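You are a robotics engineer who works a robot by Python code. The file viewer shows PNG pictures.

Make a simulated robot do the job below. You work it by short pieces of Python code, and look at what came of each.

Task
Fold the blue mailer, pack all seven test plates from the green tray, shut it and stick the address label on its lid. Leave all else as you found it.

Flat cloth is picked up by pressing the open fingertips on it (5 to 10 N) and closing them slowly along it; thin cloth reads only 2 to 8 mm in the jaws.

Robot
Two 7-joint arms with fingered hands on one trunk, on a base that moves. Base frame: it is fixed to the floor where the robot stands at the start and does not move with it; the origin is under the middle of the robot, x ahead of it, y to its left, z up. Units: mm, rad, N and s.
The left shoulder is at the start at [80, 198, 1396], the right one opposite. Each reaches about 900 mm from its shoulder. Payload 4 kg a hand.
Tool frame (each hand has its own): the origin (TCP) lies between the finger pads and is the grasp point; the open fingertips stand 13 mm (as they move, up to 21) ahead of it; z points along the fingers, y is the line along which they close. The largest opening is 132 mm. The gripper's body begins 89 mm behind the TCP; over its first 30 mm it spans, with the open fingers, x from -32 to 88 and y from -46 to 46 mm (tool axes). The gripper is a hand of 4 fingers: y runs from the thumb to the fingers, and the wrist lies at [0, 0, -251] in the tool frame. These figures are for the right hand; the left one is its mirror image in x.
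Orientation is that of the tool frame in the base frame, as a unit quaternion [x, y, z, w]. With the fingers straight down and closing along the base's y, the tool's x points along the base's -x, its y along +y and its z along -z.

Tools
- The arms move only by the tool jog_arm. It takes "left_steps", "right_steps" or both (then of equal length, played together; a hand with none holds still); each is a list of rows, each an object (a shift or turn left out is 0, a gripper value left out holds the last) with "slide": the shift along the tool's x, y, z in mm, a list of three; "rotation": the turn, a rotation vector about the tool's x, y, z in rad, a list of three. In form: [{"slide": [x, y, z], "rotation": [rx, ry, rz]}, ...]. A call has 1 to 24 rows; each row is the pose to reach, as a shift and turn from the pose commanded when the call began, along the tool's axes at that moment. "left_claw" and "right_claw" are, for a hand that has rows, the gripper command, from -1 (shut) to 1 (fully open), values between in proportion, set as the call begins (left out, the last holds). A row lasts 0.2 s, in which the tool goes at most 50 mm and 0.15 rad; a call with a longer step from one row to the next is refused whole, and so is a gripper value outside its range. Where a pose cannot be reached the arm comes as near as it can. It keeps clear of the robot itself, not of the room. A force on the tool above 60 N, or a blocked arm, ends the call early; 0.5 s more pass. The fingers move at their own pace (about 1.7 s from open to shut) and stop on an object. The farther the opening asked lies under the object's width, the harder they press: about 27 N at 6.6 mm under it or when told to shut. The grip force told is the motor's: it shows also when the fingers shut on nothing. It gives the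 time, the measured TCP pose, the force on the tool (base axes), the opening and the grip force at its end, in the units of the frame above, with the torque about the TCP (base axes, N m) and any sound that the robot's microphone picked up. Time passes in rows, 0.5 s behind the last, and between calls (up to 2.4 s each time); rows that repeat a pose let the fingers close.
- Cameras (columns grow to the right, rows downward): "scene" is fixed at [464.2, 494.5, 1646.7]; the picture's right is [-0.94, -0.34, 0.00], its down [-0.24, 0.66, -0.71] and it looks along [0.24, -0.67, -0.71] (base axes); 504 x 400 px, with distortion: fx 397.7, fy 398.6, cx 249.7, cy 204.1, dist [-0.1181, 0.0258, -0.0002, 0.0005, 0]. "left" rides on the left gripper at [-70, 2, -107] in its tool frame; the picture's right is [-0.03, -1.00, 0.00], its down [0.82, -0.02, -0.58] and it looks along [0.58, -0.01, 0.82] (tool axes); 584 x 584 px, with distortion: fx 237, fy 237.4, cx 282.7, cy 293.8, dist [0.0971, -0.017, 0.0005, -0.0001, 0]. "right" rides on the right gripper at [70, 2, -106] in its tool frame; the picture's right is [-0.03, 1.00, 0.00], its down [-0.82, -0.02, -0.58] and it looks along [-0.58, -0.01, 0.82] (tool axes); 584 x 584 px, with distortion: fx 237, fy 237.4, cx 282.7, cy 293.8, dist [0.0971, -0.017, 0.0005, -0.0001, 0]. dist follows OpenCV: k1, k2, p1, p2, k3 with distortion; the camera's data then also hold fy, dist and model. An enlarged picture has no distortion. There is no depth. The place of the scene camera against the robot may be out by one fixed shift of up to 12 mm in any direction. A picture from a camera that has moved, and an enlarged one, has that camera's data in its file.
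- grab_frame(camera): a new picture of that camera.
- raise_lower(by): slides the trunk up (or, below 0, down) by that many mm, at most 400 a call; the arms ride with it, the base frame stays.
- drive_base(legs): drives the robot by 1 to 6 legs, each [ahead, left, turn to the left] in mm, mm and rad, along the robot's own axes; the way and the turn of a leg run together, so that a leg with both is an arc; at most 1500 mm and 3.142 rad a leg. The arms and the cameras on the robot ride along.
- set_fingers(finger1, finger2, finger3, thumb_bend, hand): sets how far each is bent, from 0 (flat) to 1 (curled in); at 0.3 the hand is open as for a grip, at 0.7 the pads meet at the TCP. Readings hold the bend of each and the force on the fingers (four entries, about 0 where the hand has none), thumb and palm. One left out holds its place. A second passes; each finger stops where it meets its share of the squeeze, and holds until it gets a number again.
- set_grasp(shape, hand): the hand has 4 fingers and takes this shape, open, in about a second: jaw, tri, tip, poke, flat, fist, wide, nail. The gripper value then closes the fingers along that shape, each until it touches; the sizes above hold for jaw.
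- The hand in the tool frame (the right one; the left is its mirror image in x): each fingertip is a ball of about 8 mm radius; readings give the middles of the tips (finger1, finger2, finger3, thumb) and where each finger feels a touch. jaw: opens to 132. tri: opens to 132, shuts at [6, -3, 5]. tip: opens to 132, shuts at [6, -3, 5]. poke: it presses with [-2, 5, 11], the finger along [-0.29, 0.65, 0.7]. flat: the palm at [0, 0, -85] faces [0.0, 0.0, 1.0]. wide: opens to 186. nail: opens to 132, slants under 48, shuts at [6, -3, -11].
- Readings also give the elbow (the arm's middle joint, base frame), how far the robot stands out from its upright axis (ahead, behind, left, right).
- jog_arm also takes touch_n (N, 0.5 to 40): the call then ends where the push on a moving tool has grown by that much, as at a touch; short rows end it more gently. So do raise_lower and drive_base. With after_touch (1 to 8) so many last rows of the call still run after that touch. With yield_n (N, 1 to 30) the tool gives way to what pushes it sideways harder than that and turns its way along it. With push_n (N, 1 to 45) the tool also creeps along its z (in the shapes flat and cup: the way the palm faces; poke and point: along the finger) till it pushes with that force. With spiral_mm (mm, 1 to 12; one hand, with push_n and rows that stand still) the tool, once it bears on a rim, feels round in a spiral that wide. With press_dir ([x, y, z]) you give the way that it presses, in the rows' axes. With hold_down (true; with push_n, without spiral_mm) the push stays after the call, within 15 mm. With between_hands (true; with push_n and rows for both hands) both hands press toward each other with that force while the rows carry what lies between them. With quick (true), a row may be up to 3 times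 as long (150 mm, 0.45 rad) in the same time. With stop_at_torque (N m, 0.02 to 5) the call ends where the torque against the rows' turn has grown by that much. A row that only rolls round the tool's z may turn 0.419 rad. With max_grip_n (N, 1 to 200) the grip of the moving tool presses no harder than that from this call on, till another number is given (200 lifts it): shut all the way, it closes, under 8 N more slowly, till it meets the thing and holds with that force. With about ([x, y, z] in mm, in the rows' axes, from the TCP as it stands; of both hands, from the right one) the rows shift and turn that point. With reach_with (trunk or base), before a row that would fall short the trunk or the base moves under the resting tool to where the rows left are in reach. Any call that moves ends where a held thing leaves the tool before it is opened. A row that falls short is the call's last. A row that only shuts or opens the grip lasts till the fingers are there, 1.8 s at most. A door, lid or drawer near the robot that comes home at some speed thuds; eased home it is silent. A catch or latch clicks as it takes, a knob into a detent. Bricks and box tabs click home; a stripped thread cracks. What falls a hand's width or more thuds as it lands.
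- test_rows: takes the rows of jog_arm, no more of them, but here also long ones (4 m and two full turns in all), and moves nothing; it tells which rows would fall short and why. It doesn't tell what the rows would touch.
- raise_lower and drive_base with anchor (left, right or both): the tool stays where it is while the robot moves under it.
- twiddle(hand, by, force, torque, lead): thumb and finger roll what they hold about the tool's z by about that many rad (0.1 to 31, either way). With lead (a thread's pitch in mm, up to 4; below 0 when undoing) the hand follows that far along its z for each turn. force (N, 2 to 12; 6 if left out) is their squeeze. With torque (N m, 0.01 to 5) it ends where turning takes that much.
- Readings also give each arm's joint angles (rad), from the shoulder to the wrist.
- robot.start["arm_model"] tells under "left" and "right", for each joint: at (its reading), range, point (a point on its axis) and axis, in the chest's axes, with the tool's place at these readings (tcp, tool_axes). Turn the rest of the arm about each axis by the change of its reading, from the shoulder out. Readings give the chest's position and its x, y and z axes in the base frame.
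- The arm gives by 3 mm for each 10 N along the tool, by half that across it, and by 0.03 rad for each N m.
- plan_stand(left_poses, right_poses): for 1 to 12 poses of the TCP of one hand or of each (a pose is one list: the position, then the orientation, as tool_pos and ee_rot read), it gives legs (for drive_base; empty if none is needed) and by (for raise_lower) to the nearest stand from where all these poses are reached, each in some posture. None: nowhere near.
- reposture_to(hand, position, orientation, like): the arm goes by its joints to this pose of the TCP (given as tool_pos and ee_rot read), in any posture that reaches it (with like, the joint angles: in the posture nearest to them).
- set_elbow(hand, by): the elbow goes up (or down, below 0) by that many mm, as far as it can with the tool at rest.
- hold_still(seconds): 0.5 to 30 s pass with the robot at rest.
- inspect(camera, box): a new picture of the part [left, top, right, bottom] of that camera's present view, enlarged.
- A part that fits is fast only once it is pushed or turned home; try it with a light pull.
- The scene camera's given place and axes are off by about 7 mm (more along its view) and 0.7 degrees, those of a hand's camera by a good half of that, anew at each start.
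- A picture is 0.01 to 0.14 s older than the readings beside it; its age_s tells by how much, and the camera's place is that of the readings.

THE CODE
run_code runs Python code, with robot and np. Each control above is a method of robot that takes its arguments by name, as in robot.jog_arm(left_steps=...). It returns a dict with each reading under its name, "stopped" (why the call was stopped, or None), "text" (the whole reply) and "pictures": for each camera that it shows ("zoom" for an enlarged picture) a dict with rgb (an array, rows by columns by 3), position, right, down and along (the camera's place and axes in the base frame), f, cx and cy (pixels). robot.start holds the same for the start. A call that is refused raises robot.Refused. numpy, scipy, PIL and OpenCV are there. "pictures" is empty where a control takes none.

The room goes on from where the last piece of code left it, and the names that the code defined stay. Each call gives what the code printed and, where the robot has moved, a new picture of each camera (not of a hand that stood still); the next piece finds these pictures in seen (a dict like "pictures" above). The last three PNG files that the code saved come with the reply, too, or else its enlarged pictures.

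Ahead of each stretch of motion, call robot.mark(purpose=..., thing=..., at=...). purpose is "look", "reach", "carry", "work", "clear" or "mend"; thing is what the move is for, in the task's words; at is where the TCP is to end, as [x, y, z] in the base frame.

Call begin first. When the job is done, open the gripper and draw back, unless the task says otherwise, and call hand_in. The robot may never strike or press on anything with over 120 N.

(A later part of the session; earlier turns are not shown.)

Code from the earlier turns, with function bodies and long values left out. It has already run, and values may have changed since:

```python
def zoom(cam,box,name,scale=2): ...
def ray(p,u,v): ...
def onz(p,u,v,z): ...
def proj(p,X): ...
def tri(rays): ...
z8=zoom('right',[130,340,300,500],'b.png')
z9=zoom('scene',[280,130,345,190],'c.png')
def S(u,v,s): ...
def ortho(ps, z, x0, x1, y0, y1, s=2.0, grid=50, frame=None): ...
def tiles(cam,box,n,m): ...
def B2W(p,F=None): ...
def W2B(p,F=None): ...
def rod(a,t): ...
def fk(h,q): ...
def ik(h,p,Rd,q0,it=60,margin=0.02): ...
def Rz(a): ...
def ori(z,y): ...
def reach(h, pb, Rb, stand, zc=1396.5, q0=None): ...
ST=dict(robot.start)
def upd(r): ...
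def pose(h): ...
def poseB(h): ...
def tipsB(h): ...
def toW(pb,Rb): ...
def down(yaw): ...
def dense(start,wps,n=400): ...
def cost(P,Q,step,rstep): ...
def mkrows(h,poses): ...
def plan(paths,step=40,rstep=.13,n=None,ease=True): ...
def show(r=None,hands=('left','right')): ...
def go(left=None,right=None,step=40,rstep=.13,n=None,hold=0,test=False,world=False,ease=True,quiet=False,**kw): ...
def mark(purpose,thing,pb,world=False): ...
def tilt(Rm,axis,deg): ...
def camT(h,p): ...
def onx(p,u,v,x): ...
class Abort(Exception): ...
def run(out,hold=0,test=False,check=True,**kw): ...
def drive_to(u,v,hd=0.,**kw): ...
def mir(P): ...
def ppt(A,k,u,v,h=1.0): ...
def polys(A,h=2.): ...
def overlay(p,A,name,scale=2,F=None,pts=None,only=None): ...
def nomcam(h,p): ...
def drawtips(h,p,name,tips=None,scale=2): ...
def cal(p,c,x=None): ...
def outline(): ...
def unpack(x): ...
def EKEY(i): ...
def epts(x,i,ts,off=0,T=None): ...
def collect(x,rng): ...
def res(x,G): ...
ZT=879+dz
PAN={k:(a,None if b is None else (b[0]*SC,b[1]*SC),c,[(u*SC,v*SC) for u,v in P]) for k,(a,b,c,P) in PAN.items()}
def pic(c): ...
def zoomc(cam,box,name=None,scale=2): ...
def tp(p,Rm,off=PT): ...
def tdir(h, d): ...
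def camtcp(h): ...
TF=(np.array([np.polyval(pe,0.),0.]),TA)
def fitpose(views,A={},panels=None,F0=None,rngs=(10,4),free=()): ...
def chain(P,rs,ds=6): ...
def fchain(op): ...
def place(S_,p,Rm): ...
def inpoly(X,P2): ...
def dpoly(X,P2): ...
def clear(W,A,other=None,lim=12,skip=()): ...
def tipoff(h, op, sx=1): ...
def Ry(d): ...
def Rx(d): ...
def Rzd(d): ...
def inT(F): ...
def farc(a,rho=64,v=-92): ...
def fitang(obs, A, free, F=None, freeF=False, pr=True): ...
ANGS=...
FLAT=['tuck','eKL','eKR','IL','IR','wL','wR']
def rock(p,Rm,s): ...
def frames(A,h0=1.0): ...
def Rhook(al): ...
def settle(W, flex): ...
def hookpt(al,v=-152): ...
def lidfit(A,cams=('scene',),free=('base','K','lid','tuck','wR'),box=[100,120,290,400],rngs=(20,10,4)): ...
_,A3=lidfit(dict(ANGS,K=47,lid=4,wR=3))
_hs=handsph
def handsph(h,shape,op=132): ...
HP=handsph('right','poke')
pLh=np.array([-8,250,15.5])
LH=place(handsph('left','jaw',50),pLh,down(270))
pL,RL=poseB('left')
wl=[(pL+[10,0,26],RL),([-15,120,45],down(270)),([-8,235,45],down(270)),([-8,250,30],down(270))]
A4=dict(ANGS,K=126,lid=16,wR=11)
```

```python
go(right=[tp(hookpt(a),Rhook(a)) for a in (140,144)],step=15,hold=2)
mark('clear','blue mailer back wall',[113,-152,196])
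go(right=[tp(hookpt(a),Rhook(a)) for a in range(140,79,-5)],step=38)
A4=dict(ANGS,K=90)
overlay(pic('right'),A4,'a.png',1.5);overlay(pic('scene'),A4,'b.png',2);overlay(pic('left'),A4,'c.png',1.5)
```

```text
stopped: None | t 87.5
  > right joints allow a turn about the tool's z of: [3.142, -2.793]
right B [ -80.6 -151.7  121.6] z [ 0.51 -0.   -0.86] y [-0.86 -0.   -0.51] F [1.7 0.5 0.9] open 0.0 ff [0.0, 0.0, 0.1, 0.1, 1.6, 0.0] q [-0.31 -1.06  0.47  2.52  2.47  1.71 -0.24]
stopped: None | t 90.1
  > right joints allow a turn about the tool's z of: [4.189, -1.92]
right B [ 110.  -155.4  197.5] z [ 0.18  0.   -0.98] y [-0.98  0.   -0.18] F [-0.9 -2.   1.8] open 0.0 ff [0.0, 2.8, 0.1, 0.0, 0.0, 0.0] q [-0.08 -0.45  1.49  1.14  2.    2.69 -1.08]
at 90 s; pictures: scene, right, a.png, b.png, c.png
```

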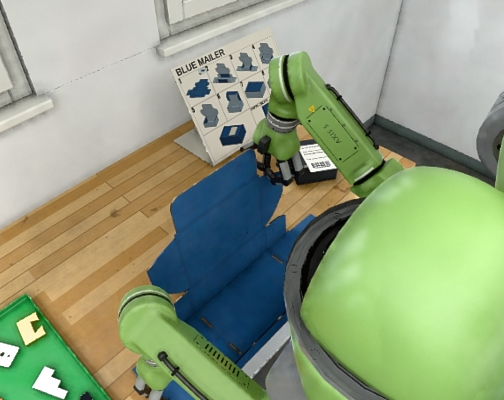

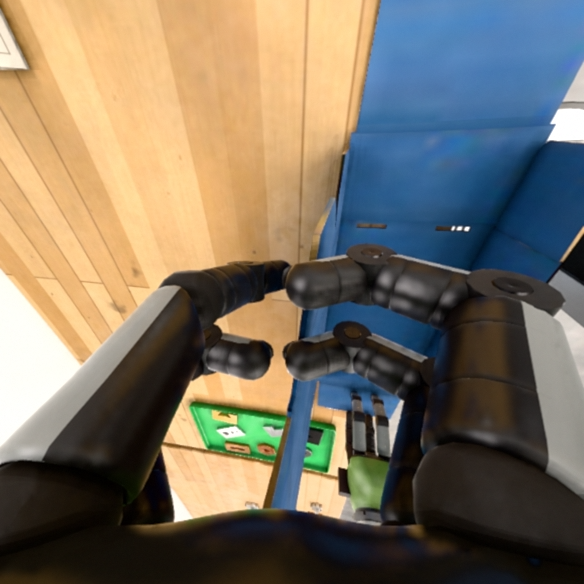

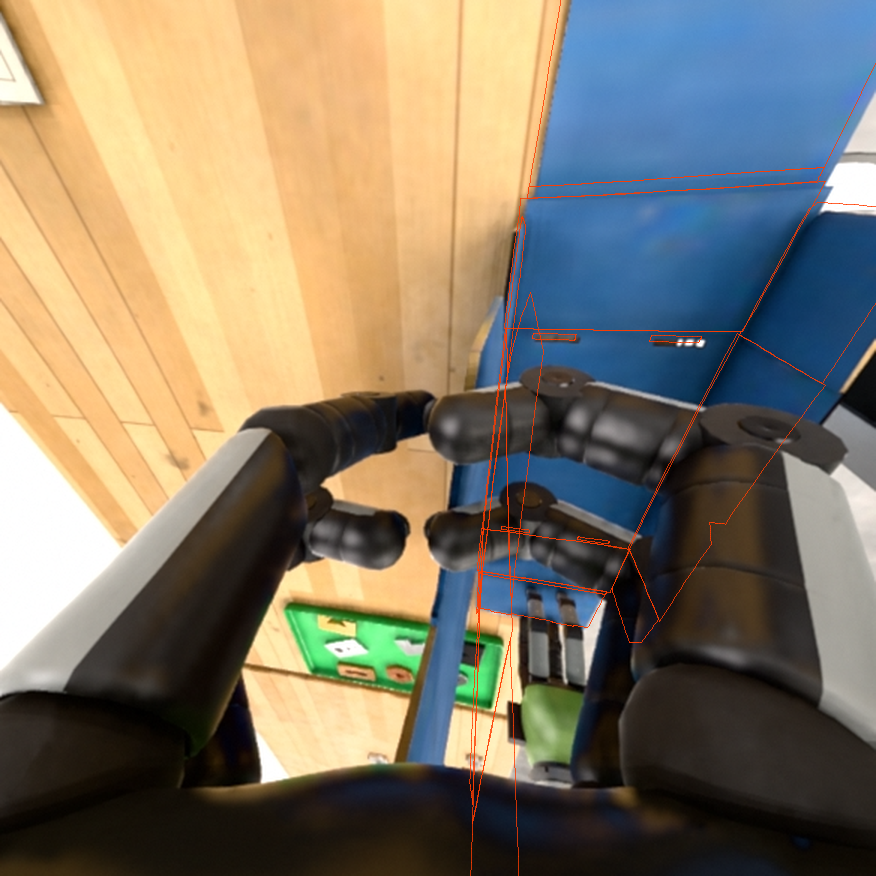

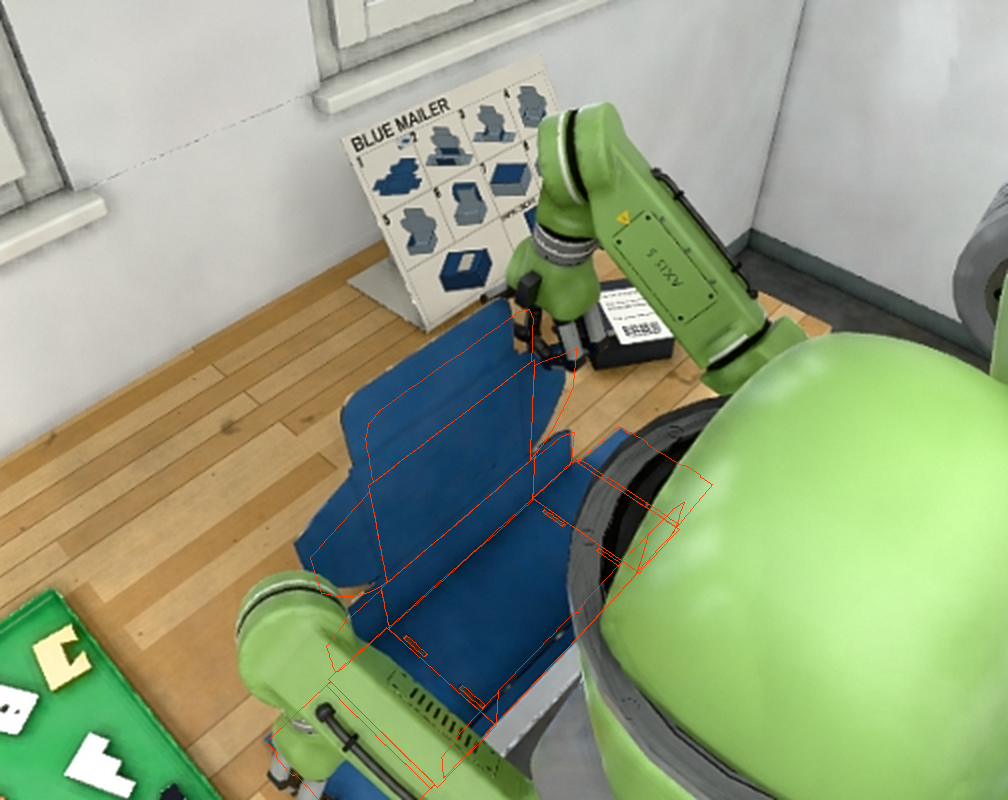

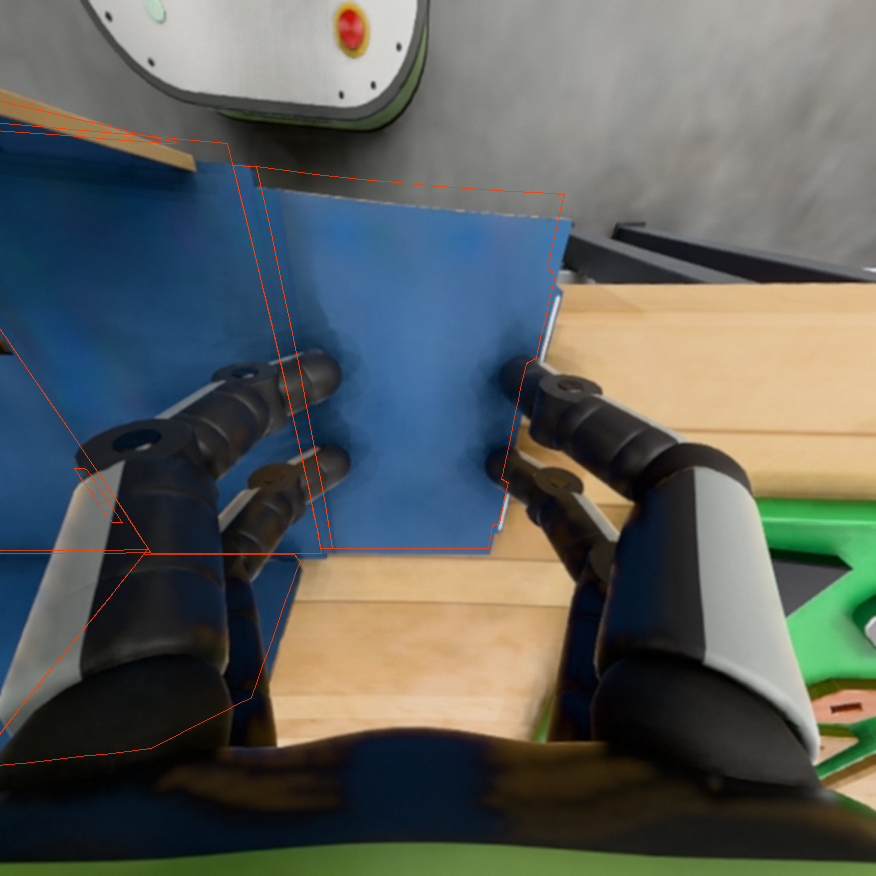

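```python
pR,RR=poseB('right');pL,RL=poseB('left')
mark('clear','blue mailer lid wing',[95,-262,190])
wr=[(pR+[-6,-6,16],RR),(pR+[-8,-50,22],RR),([90,-262,195],Ry(-10)@down(165))]
wl=[(pL+[0,0,26],RL),([2,150,42],down(270)),([10,68,36],down(270))]
go(left=wl,right=wr,step=32,left_claw=-0.3)
go(left=[([10,66,20],down(270))],step=8,quiet=True)
go(left=[poseB('left')],n=3,push_n=20,hold_down=True)
vs=[cal(p,'scene') for p in tiles('scene',[120,130,300,400],1,2)]+[cal(p,'right') for p in tiles('right',[250,0,584,280],2,1)]
BF,A4=fitpose(vs,dict(ANGS,K=91),panels=FLAT,rngs=(12,6,4),free=('K','lid','tuck','wR','wL'));inT(BF)
overlay(pic('right'),A4,'a.png',1.5);overlay(pic('scene'),A4,'b.png',2);overlay(pic('left'),A4,'c.png',1.5)
LAB=np.array([tri([ray(cal(z9,'scene'),*S(*a,2)),ray(cal(z8,'right'),*S(*b,2))])[0] for a,b in [((305,222),(497,917)),((829,502),(682,562)),((479,558),(986,761)),((806,648),(538,174)),((303,728),(922,465))]])
print(W2B(LAB).round(1))
```

```text
stopped: None | t 93.0
  > left joints allow a turn about the tool's z of: [4.363, -2.094]
  > right joints allow a turn about the tool's z of: [4.189, -1.92]
left B [ 7.8 69.6 25.7] z [-0.    0.01 -1.  ] y [ 0.   -1.   -0.01] F [ 0.4 -0.1 -0.4] open 65.5 ff [0.1, 0.0, 0.0, 0.0, 0.0, 0.0] q [-0.46 -0.28  0.56  1.7   2.03  2.64  0.95]
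right B [  92.3 -261.   196.8] z [ 0.17 -0.   -0.99] y [-0.95  0.26 -0.17] F [-1.  -0.2 -0.3] open 0.0 ff [0.0, 0.0, 0.0, 0.1, 0.0, 0.0] q [ 0.22 -0.5   1.51  1.19  1.98  2.75 -1.15]
stopped: None | t 94.7
  > left joints allow a turn about the tool's z of: [4.363, -2.094]
left B [11.2 63.4 16.9] z [ 0.01 -0.01 -1.  ] y [-0.01 -1.    0.01] F [-2.8  1.5 21. ] open 65.5 ff [8.3, 2.2, 9.4, 0.0, 1.0, 0.0] q [-0.46 -0.24  0.49  1.72  2.11  2.57  1.01]
fit 16 edges rms 0.55 shift [0.5 1.4] turn deg -0.7 {'K': np.float64(83.9), 'lid': np.float64(0.3), 'tuck': np.float64(-0.0), 'wR': np.float64(-0.0), 'wL': np.float64(1.0)}
table frame [43.5 72.6] -0.47
[[ 222.1 -412.8   75.3]
 [  85.6 -413.2   74.9]
 [ 127.5 -349.7   75.2]
 [ 101.7 -448.4    1.9]
 [ 166.3 -351.9    1.4]]
at 95 s; pictures: scene, right, left, a.png, b.png, c.png
```

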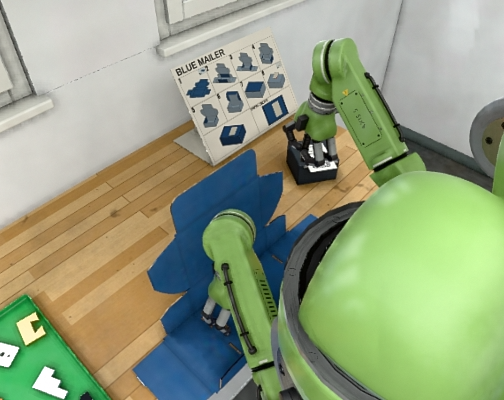

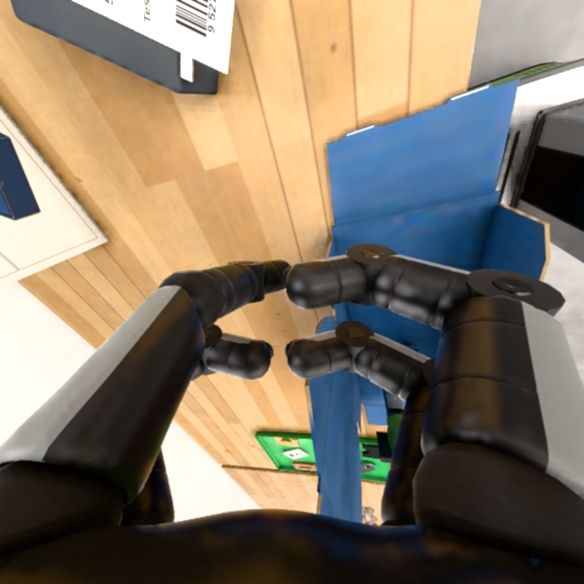

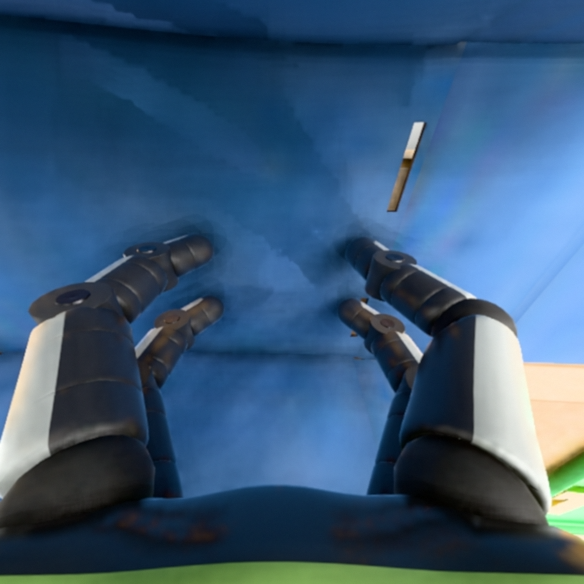

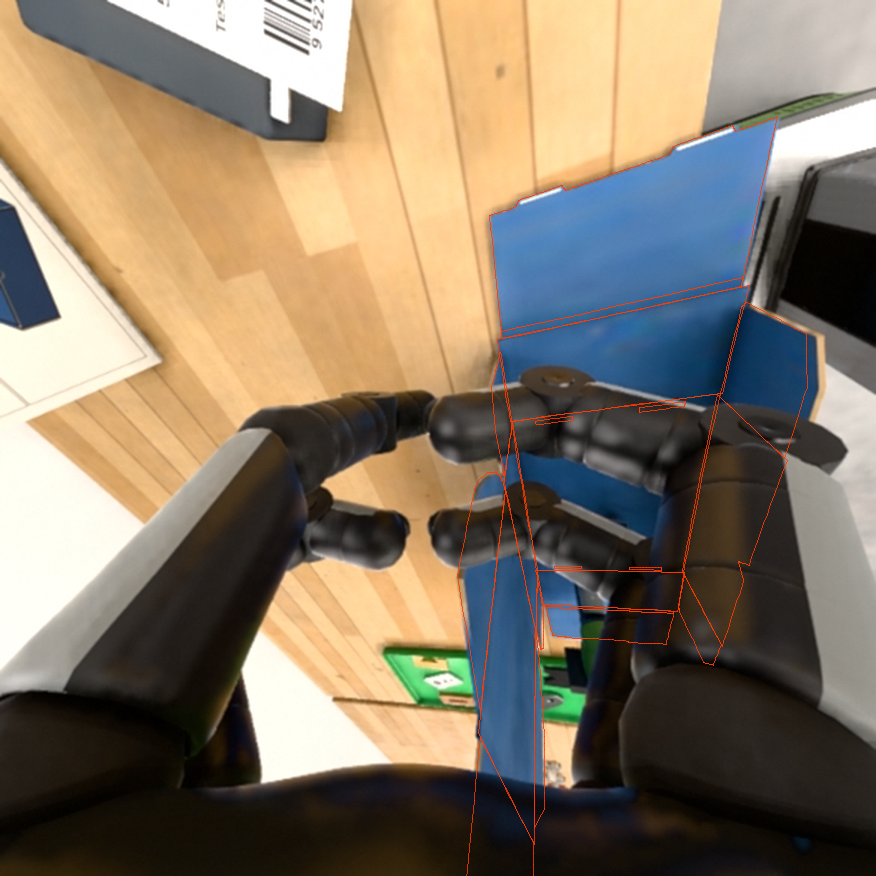

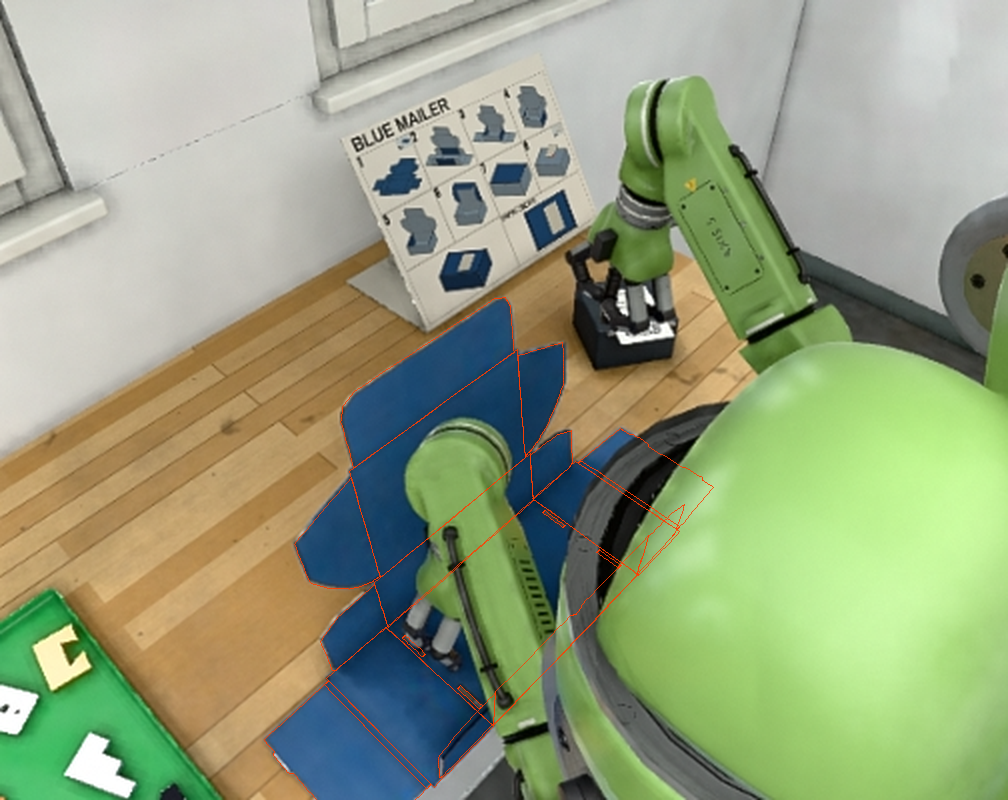

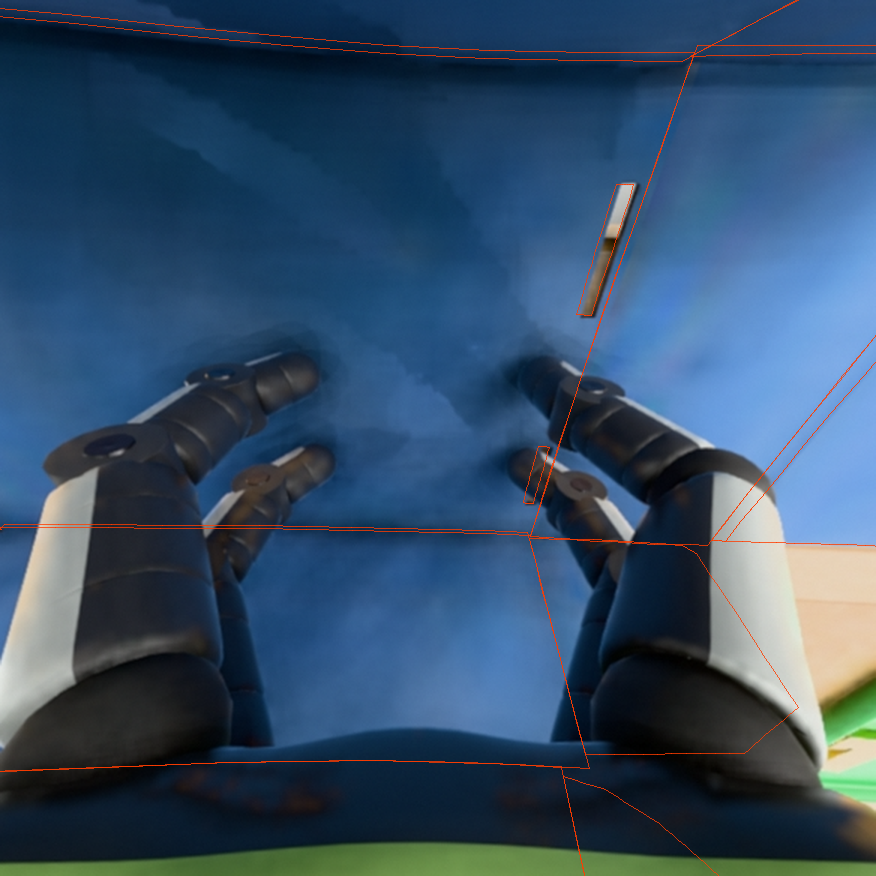

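```python
ANGS={'F':85,'K':84}
EDGE=np.array([-W2B([*BF[0],0],TF)[0],0,0])
def dispsph():
    a,b=LAB[3][:2],LAB[4][:2];e=(b-a)/np.linalg.norm(b-a);n=np.array([e[1],-e[0]])
    if n@(LAB[0][:2]-a)<0:n=-n
    P=[[*(a+e*s+n*t),ZT+h,5] for s in np.linspace(5,np.linalg.norm(b-a)-5,14) for t in np.linspace(5,110,12) for h in(10,30,50,70)]
    P+=[[*(LAB[2]+(LAB[1]-LAB[2])*s+(LAB[0]-LAB[2])*t),1] for s in np.linspace(0,1,10) for t in np.linspace(0,1,12)]
    P=np.array(P);return np.c_[W2B(P[:,:3]),P[:,3]]
def others(h):
    o='left' if h=='right' else 'right'
    d=place(handsph(o,'poke' if ST[o+'_shape']=='poke' else 'jaw',ST[o+'_opening']),*poseB(o));d['disp']=dispsph();return d
def side(h):return -1 if h=='right' else 1
def padR(h,lean=0,inw=0,yaw=0):
    s=side(h);return Rzd(yaw*s)@Ry(-lean)@Rx(-s*inw)@down(90 if s<0 else 270)
def earpose(h,which,e,op,Rm,rho,hh=38,A=None):
    # inner pair touches the ear's outer face at angle e; rho = radius of the touching finger
    s=side(h);k='e'+which+('R' if s<0 else 'L');A=dict(A or ANGS);A[k]=e;Rk,t=frames(A)[k]
    n=-Rk[:,2];sg=1 if which=='K' else -1
    ty,tz=fchain(op)[3];tips=[Rm@np.array([x,ty,tz]) for x in(18,-18)]
    w=1/(1+np.exp(np.clip((n@tips[0]-n@tips[1])/6,-30,30)));mid=w*tips[0]+(1-w)*tips[1]
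    p=Rk@np.array([sg*(79+hh),s*(118+rho),1.])+t-mid
    W=place(handsph(h,'jaw',op),p,Rm);V=np.vstack([W['f1'],W['f2']])
    for it in range(60):
        d=(dpoly((V[:,:3]+n*(60-it)-t)@Rk,PAN[k][3])-V[:,3]).min()
        if d<0.5:break
    off=60-it
    while d>=0.5 and off>-20:
        off-=1;d=(dpoly((V[:,:3]+n*off-t)@Rk,PAN[k][3])-V[:,3]).min()
    return p+n*off,Rm,A
OT=others('right');stand=(*W2B([*ST['robot x, y, heading'][:2],0])[:2],ST['robot x, y, heading'][2]-BF[1])
OP=144
for which in 'KF':
  for e in(0,30,60,90,115,142):
    A0=dict(ANGS,eKR=95 if which=='F' else 0)
    p,Rm,A=earpose('right',which,e,OP,padR('right',10,0,0),np.interp(e,[0,90,142],[58,54,48]),A=A0)
    W=place(handsph('right','jaw',OP),p,Rm);q,er,_=reach('right',p,Rm,stand,1390,q0=[0,0,.5,1.5,2.2,2.4,.3])
    print(which,e,p.round(),clear(W,A,OT,lim=14),round(er),q.round(1))
```

```text
K 0 [ 119. -256.   41.] f1-eKR:-0 f3-other.disp:10 0 [ 0.2 -0.1  0.4  1.6  2.3  2.3  0.5]
K 30 [  84. -254.   45.] f1-eKR:-0 0 [ 0.2 -0.2  0.5  1.7  2.3  2.3  0.5]
K 60 [  56. -235.   47.] f1-eKR:-0 0 [ 0.2 -0.3  0.5  1.8  2.3  2.4  0.5]
K 90 [  29. -207.   46.] f1-eKR:0 f2-eKR:0 0 [ 0.1 -0.4  0.5  1.9  2.3  2.4  0.6]
K 115 [  17. -186.   43.] f2-eKR:-0 0 [ 0.  -0.4  0.4  2.   2.3  2.3  0.7]
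K 142 [  29. -166.   41.] f2-eKR:-0 0 [-0.1 -0.4  0.4  2.   2.3  2.3  0.8]
F 0 [-109. -256.   36.] f2-eFR:-0 0 [ 0.5 -0.8  0.4  2.3  2.5  2.2  0.3]
F 30 [ -79. -252.   39.] f2-eFR:-0 0 [ 0.4 -0.7  0.4  2.2  2.4  2.2  0.4]
F 60 [ -56. -235.   41.] f2-eFR:0 0 [ 0.3 -0.6  0.4  2.2  2.4  2.3  0.5]
F 90 [ -29. -207.   45.] f1-eFR:0 f2-eFR:0 0 [ 0.1 -0.6  0.4  2.1  2.3  2.3  0.6]
F 115 [ -17. -186.   47.] f1-eFR:-0 f2-eKR:1 0 [ 0.  -0.5  0.4  2.1  2.3  2.3  0.7]
F 142 [ -28. -166.   46.] f1-eFR:0 0 [-0.1 -0.5  0.4  2.1  2.3  2.3  0.8]
at 95 s; pictures: none, as the robot has not moved
```

```python
def chk(h,wps,A,op,shape='jaw',lim=8,other=None,skip=(),start=None):
    other=others(h) if other is None else other
    P,Q=dense(start or poseB(h),[(np.array(p,float),Rm) for p,Rm in wps]);H=handsph(h,shape,op);best={}
    for i in range(0,len(P),4):
        for it in clear(place(H,P[i],Q[i]),A,other,lim,skip).split(':'):pass
        s=clear(place(H,P[i],Q[i]),A,other,lim,skip).replace('other.','o.').split()
        for it in s:
            k,d=it.split(':')
            if k not in best or int(d)<best[k][0]:best[k]=(int(d),P[i].round().tolist())
    print('closest:',best)
RP=padR('right',10)
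wa=[([105,-295,175],Ry(-10)@down(125)),([124,-296,135],RP),([128,-276,100],RP),([128,-258,72],RP),([123,-256,42],RP)]
chk('right',wa,ANGS,150)
def earpath(h,which,A,op,Rm,end=142,rhos=(58,52,46)):
    return [earpose(h,which,e,op,Rm,np.interp(e,[0,90,142],rhos),A=A)[:2] for e in list(range(0,end-5,12))+[end]]
wk=earpath('right','K',ANGS,OP,RP)
print(go(right=wa+wk,test=True))
```

```text
closest: {'f3-o.disp': (7, [128.0, -265.0, 82.0]), 'th-o.disp': (7, [128.0, -265.0, 82.0]), 'f1-eKR': (3, [123.0, -256.0, 44.0])}
TEST 18 rows: every row is in reach
True
at 95 s; pictures: scene
```

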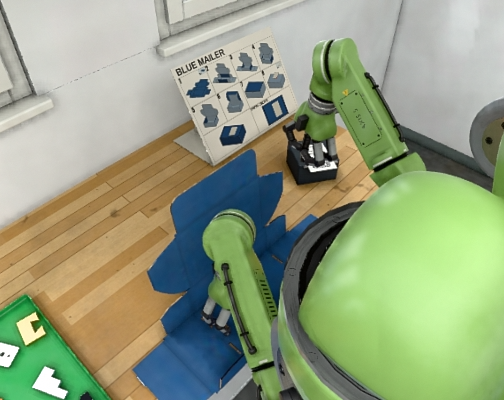

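```python
OP=134
wa=[([105,-295,175],Ry(-10)@down(125)),([124,-288,138],RP),([128,-262,108],RP),([127,-252,82],RP),([123,-251,44],RP)]
chk('right',wa,ANGS,OP,lim=14)
wk=earpath('right','K',ANGS,OP,RP)
mark('reach','blue mailer back right ear',wa[-1][0])
upd(robot.set_grasp(shape='wide',hand='right'))
go(right=wa,right_claw=2*OP/186-1,step=32)
print(ST['right_fingertips'])
mark('work','blue mailer back right ear',wk[-1][0])
go(right=wk,step=18,hold=1)
A5=dict(ANGS,eKR=142)
overlay(pic('right'),A5,'a.png',1.5);overlay(pic('scene'),A5,'b.png',2)
```

```text
closest: {'f1-wR': (5, [127.0, -257.0, 94.0]), 'th-o.disp': (18, [127.0, -257.0, 94.0]), 'f3-o.disp': (16, [124.0, -251.0, 54.0]), 'f1-eKR': (4, [123.0, -251.0, 46.0])}
stopped: None | t 99.8
  > right joints allow a turn about the tool's z of: [2.443, -3.665]
right B [ 126.5 -251.7   41.7] z [ 0.17  0.   -0.98] y [0. 1. 0.] F [0.1 0.6 0.2] open 131.6 ff [0.0, 0.0, 0.0, 0.0, 0.0, 0.1] q [ 0.18 -0.18  0.69  1.43  2.39  2.21  0.61]
[[19.3, 75.0, 5.3], [-18.1, 75.2, 5.2], [-16.9, -75.3, 4.9], [18.1, -75.3, 4.2]]
stopped: None | t 102.7
  > right joints allow a turn about the tool's z of: [2.269, -4.014]
right B [  26.3 -163.    46.5] z [ 0.17 -0.   -0.99] y [-0.  1. -0.] F [-0.6 -2.9 -0.3] open 132.0 ff [0.0, 3.1, 0.0, 0.1, 0.0, 0.0] q [-0.08 -0.54  0.72  1.79  2.31  2.27  0.81]
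at 103 s; pictures: scene, right, a.png, b.png
```

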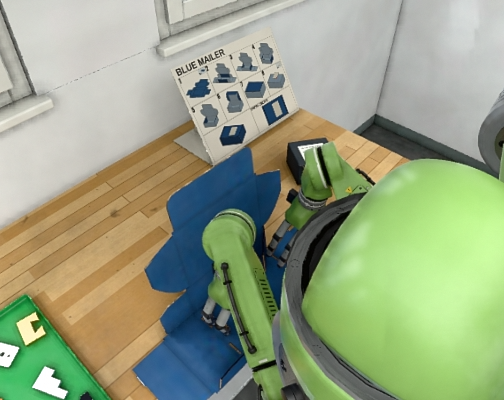

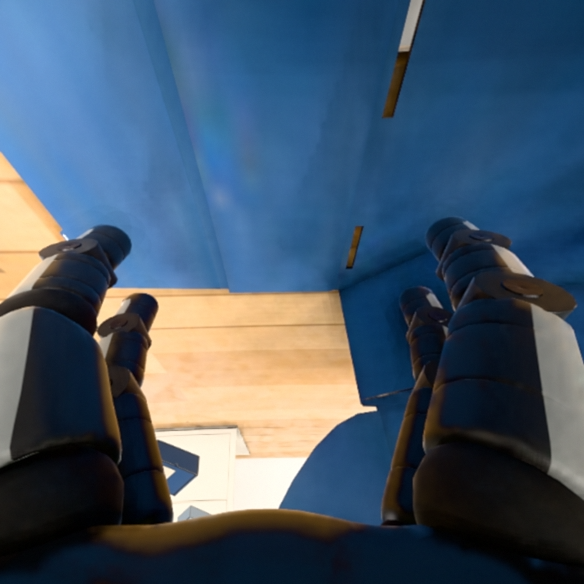

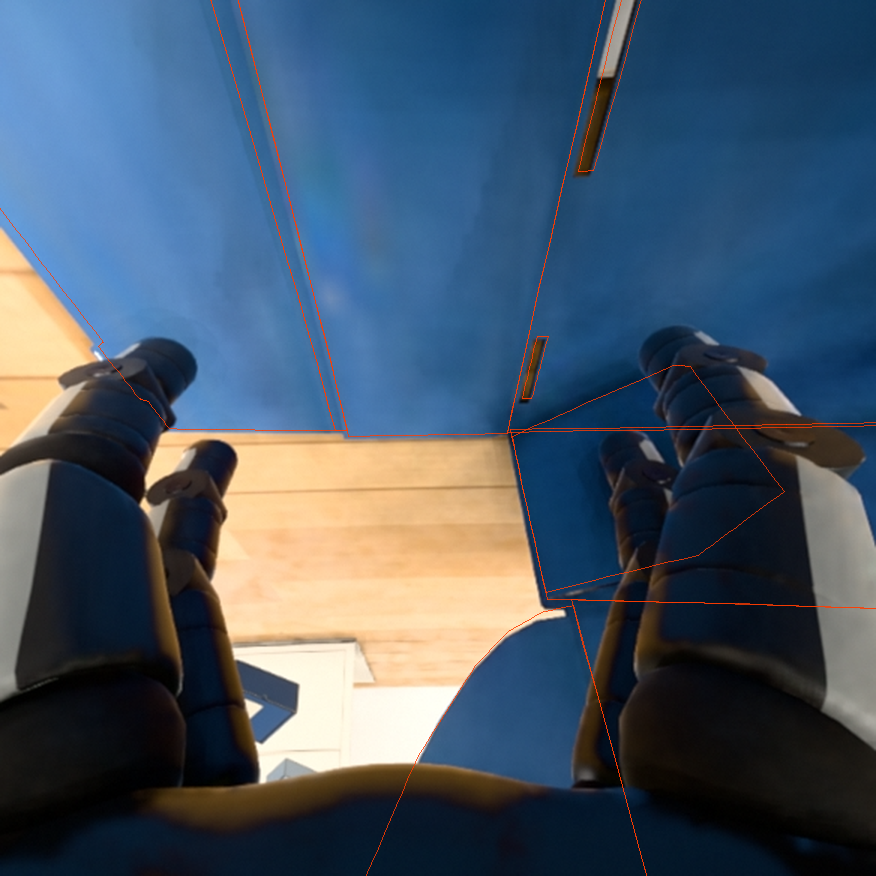

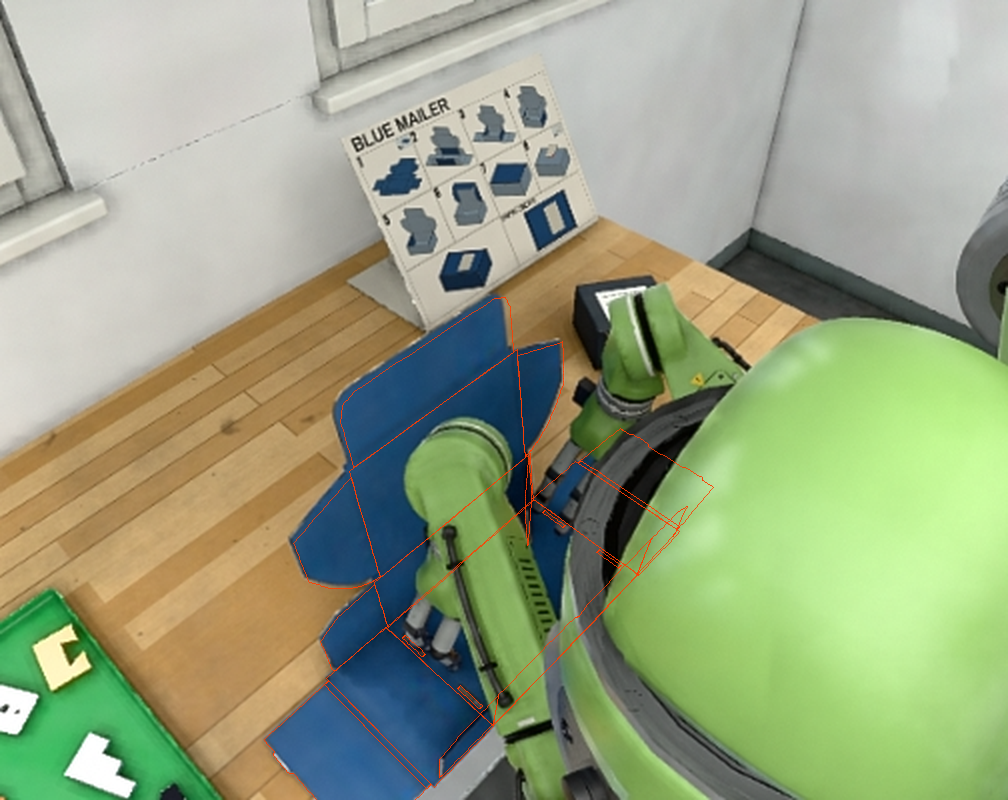

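```python
mark('reach','blue mailer front right ear',[-113,-251,38])
go(right=[([12,-185,46],RP),([0,-235,46],RP),([-35,-284,46],RP)],step=35)
p1=pic('right');overlay(p1,dict(ANGS,K=82,eKR=95),'a.png',2)
```

```text
stopped: None | t 104.4
  > right joints allow a turn about the tool's z of: [2.793, -0.349]
right B [ -32.8 -282.8   45.5] z [ 0.17  0.   -0.98] y [-0.  1.  0.] F [-0.2  0.   0. ] open 132.3 ff [0.1, 0.0, 0.0, 0.1, 0.0, 0.1] q [ 0.43 -0.69  0.76  1.88  2.42  2.24  0.35]
at 104 s; pictures: scene, right, a.png
```

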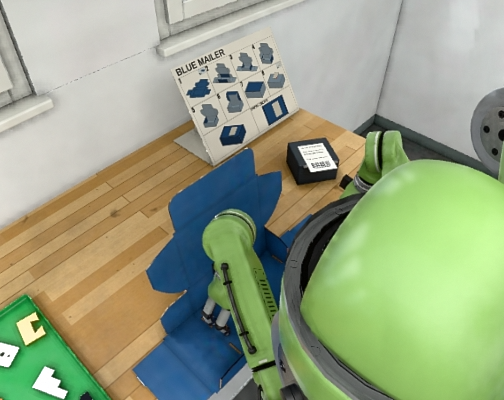

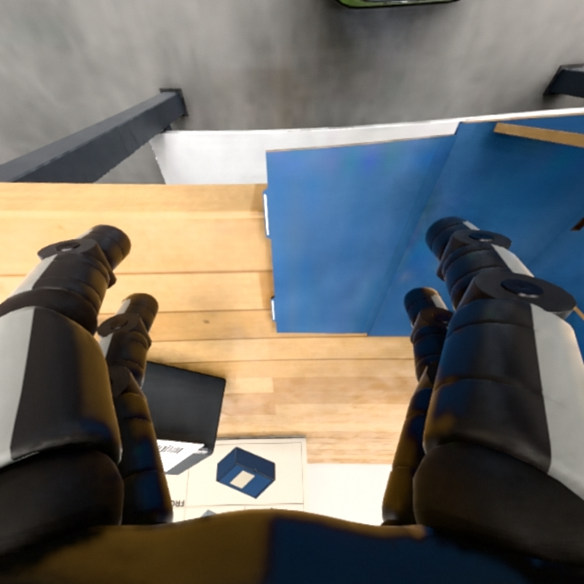

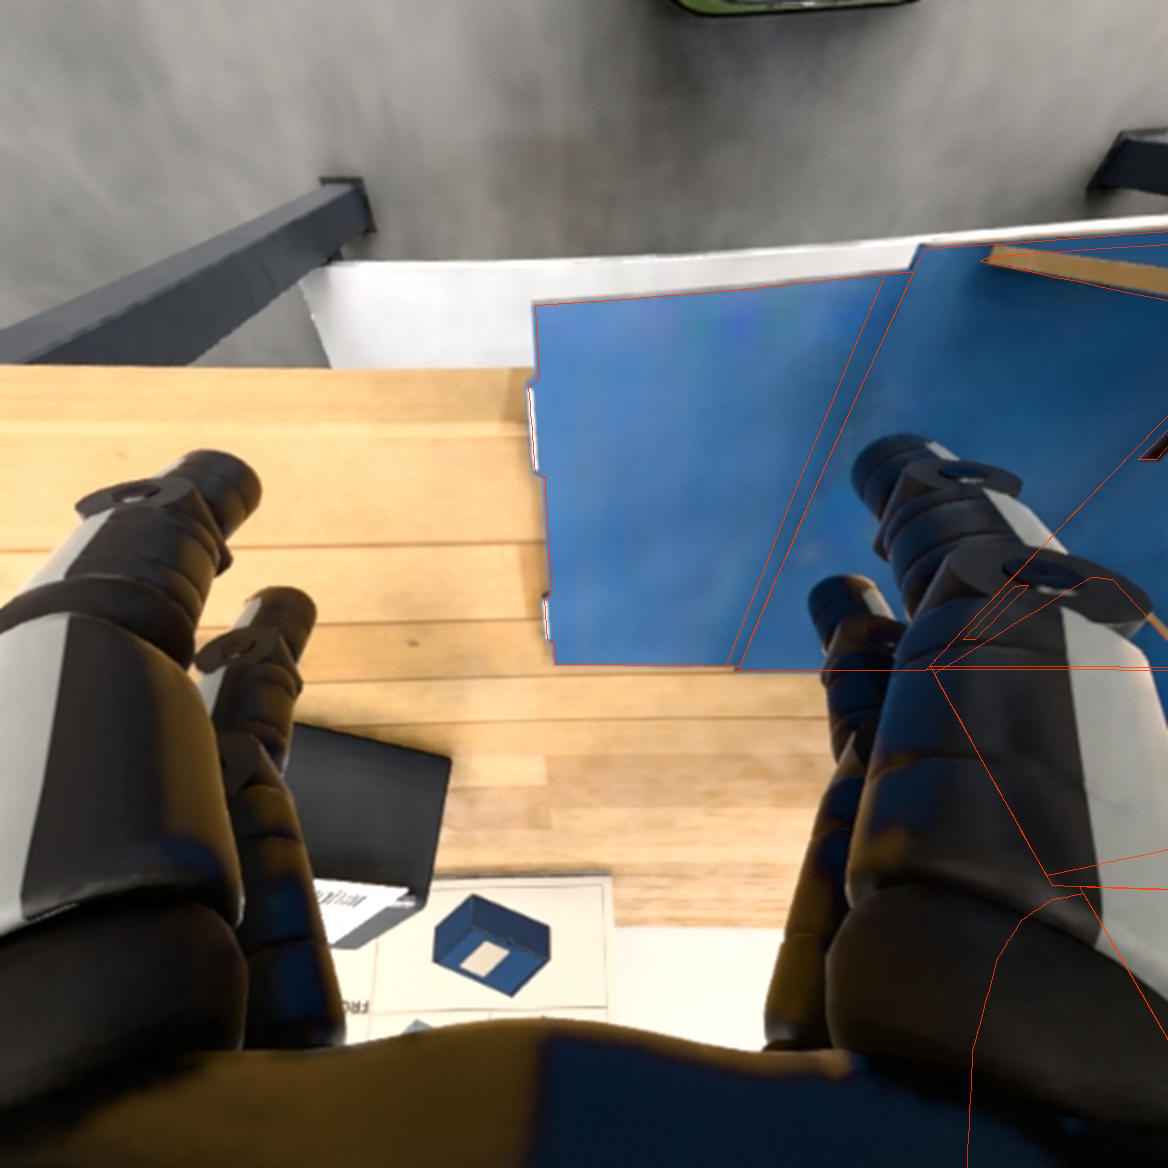

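```python
ANGS.update(K=82,eKR=95)
RP2=padR('right',14)
wb=[([-80,-286,44],RP2),([-116,-282,40],RP2),([-116,-254,37],RP2)]
wf=earpath('right','F',ANGS,OP,RP2,rhos=(58,48,44))
chk('right',wb,ANGS,OP,lim=12)
for (p,Rm),e in zip(wf,list(range(0,137,12))+[142]):
    c=clear(place(handsph('right','jaw',OP),p,Rm),dict(ANGS,eFR=e),OT,lim=8,skip=['eFR'])
    if c:print(e,c)
go(right=wb+wf,test=True)
go(right=[([-74,-400,20],padR('right',8)),([-74,-400,-28],padR('right',8)),([-74,-375,-28],padR('right',8)),([-74,-330,90],padR('right',12)),([-40,-235,140],padR('right',20))],test=True)
```

```text
closest: {'f1-eFR': (8, [-57.0, -284.0, 45.0]), 'f2-eFR': (6, [-116.0, -268.0, 38.0])}
108 f2-eKR:6
120 f2-eKR:7
TEST 8 rows: right hand would fall short: row 2, 3, 4, 5 (row 2: the arm would meet the robot's body; short by 8.0 mm and 0.0 rad; another posture of the arm reaches the last pose; with reach_with the robot looks for a place from which the rows are in reach)
right fingertips at the last pose, as now bent (base frame): [[527.0, -16.0, 921.0], [559.0, -30.0, 929.0], [500.0, -168.0, 929.0], [468.0, -154.0, 921.0]]
TEST 12 rows: every row is in reach
at 104 s; pictures: scene
```

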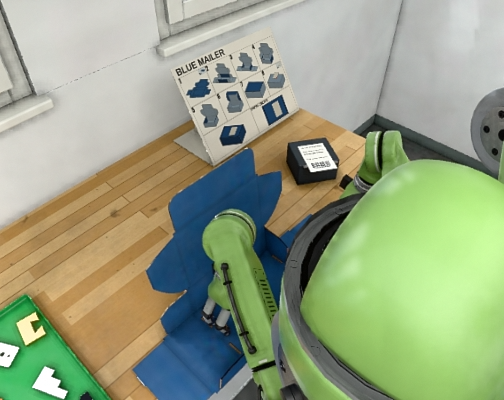

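```python
r=upd(robot.drive_base(legs=[[-85,0,0]],anchor='left'));show(r);print(r.get('left_still pressing with'))
def getstand():return (*W2B([*ST['robot x, y, heading'][:2],0])[:2],ST['robot x, y, heading'][2]-BF[1])
print(np.round(getstand(),3))
vs=[cal(p,'scene') for p in tiles('scene',[120,130,360,400],2,2)]+[cal(p,'right') for p in tiles('right',[200,150,450,400],1,1)]
BF,A4=fitpose(vs,ANGS,panels=['tuck','eKL','IL','IR','wL','wR'],rngs=(8,4),free=('K','lid'));inT(BF)
overlay(pic('right'),A4,'a.png',1.5);overlay(pic('scene'),A4,'b.png',2)
```

```text
stopped: None | t 106.7
left B [11.8 62.8 17.6] z [ 0.01 -0.   -1.  ] y [ 0.01 -1.    0.  ] F [ 0.6  0.8 17.4] open 64.9 ff [7.1, 0.6, 8.8, 0.1, 0.1, 0.0] q [-0.37  0.05  0.38  1.47  2.21  2.43  1.02]
right B [-117.6 -283.8   44.6] z [ 0.18  0.   -0.98] y [-0.  1.  0.] F [-0.4  0.6  0.3] open 132.3 ff [0.1, 0.1, 0.0, 0.0, 0.1, 0.1] q [ 0.44 -0.69  0.76  1.88  2.42  2.24  0.35]
20
[-4.53806e+02  1.55620e+01 -7.00000e-03]
fit 21 edges rms 0.61 shift [-0.  -0.7] turn deg -0.02 {'K': np.float64(82.7), 'lid': np.float64(0.6)}
table frame [43.7 72. ] -0.48
at 107 s; pictures: scene, right, a.png, b.png
```

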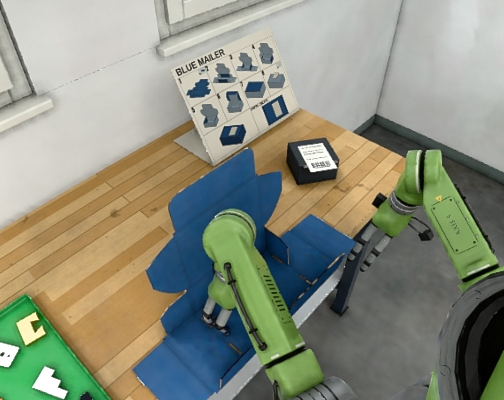

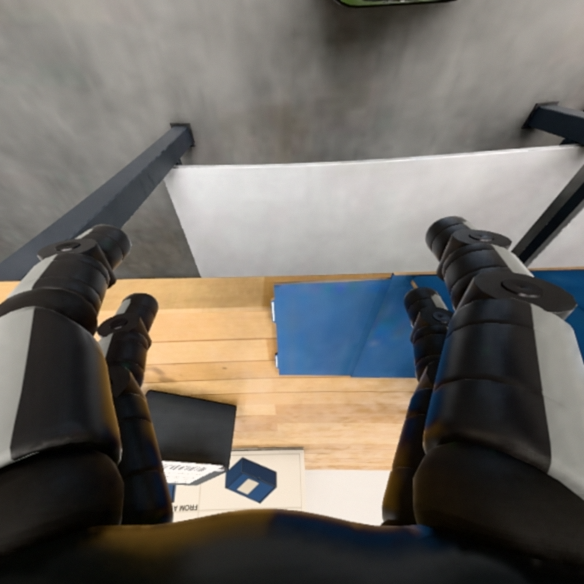

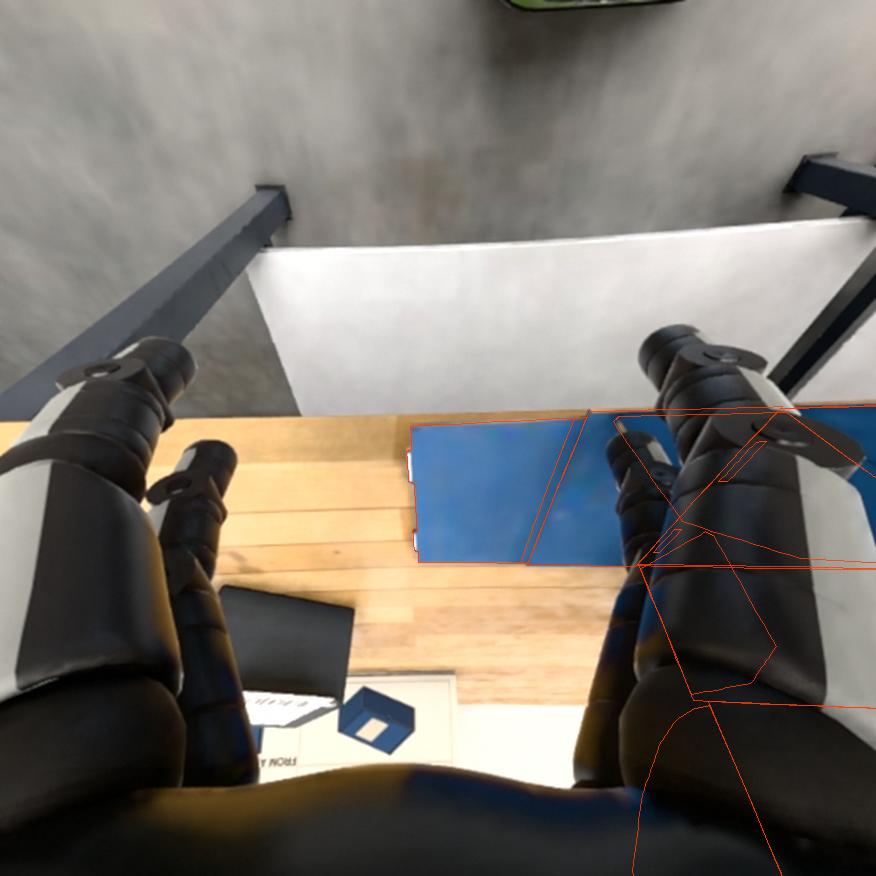

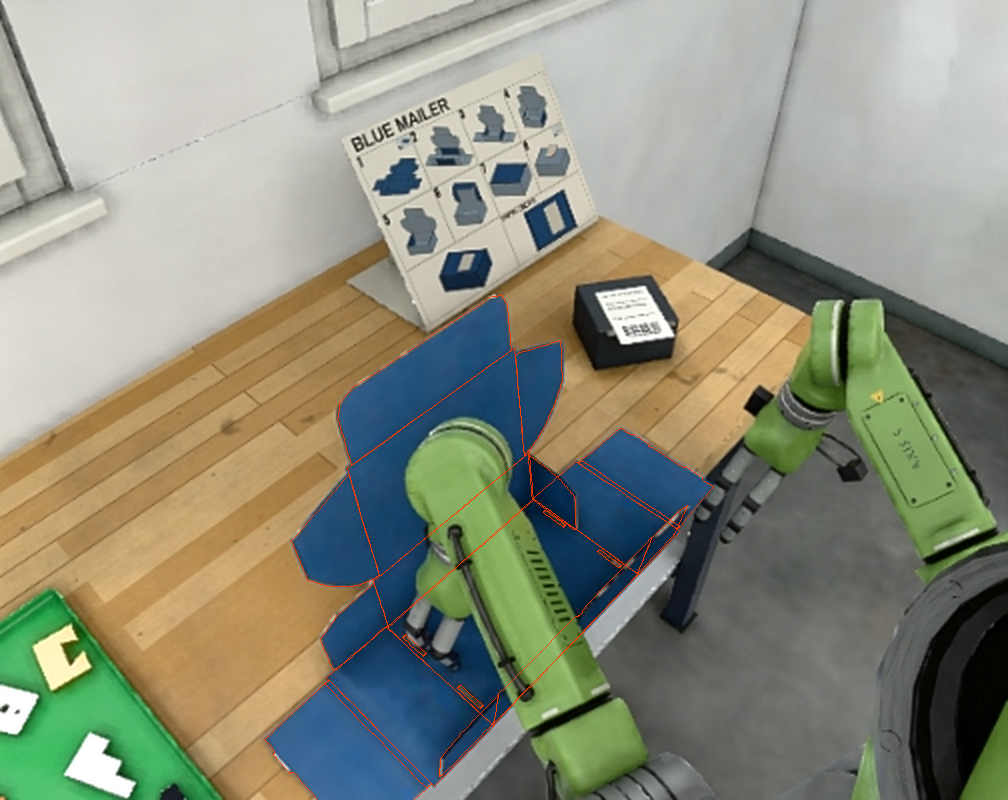

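```python
ANGS.update(K=83)
wf=earpath('right','F',ANGS,OP,RP,rhos=(58,48,44))
mark('work','blue mailer front right ear',wf[-1][0])
go(right=[([-117,-255,37],RP)]+wf,step=18,hold=1)
overlay(pic('scene'),dict(ANGS,eFR=142),'a.png',2)
def tipw(h,op,Rm,x=-18):  # offset of the rear inner fingertip (box axes)
    ty,tz=fchain(op)[3];return Rm@np.array([x if h=='right' else -x,ty,tz])
RP3=padR('right',8)
mark('reach','blue mailer right flap',np.array([-58,-304,-15])-tipw('right',186,RP3))
go(right=[([-22,-185,46],RP),([-30,-235,46],RP),([-50,-300,40],RP3)],step=38,quiet=True)
go(right=[(np.array([-58,-306,25])-tipw('right',186,RP3),RP3),(np.array([-59,-304,-6])-tipw('right',186,RP3),RP3)],step=30,right_claw=1)
print(tipsB('right').round(1))
A5=dict(ANGS,eFR=95)
overlay(pic('right'),A5,'b.png',1.5);overlay(zoomc('scene',[250,200,380,310]),A5,'c.png',2)
```

```text
stopped: None | t 109.5
  > right joints allow a turn about the tool's z of: [2.269, -4.014]
right B [ -29.3 -165.1   49.3] z [ 0.17 -0.   -0.98] y [-0.  1. -0.] F [ 0.5 -1.5  0.4] open 132.8 ff [1.4, 0.0, 0.1, 0.0, 0.1, 0.0] q [-0.06 -0.43  0.71  1.71  2.29  2.3   0.78]
stopped: None | t 113.1
  > right joints allow a turn about the tool's z of: [2.793, -3.316]
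right B [ -74.5 -402.2  -21.2] z [ 0.14  0.   -0.99] y [0. 1. 0.] F [-0.3  0.5  0.4] open 185.8 ff [0.0, 0.0, 0.0, 0.0, 0.1, 0.0] q [ 0.69 -0.28  0.6   1.46  2.53  2.06  0.19]
[[ -94.2 -299.4  -10.7]
 [ -58.2 -300.1   -5.7]
 [ -58.1 -500.2  -11.1]
 [ -93.7 -503.2   -9.8]]
at 113 s; pictures: scene, right, a.png, b.png, c.png
```

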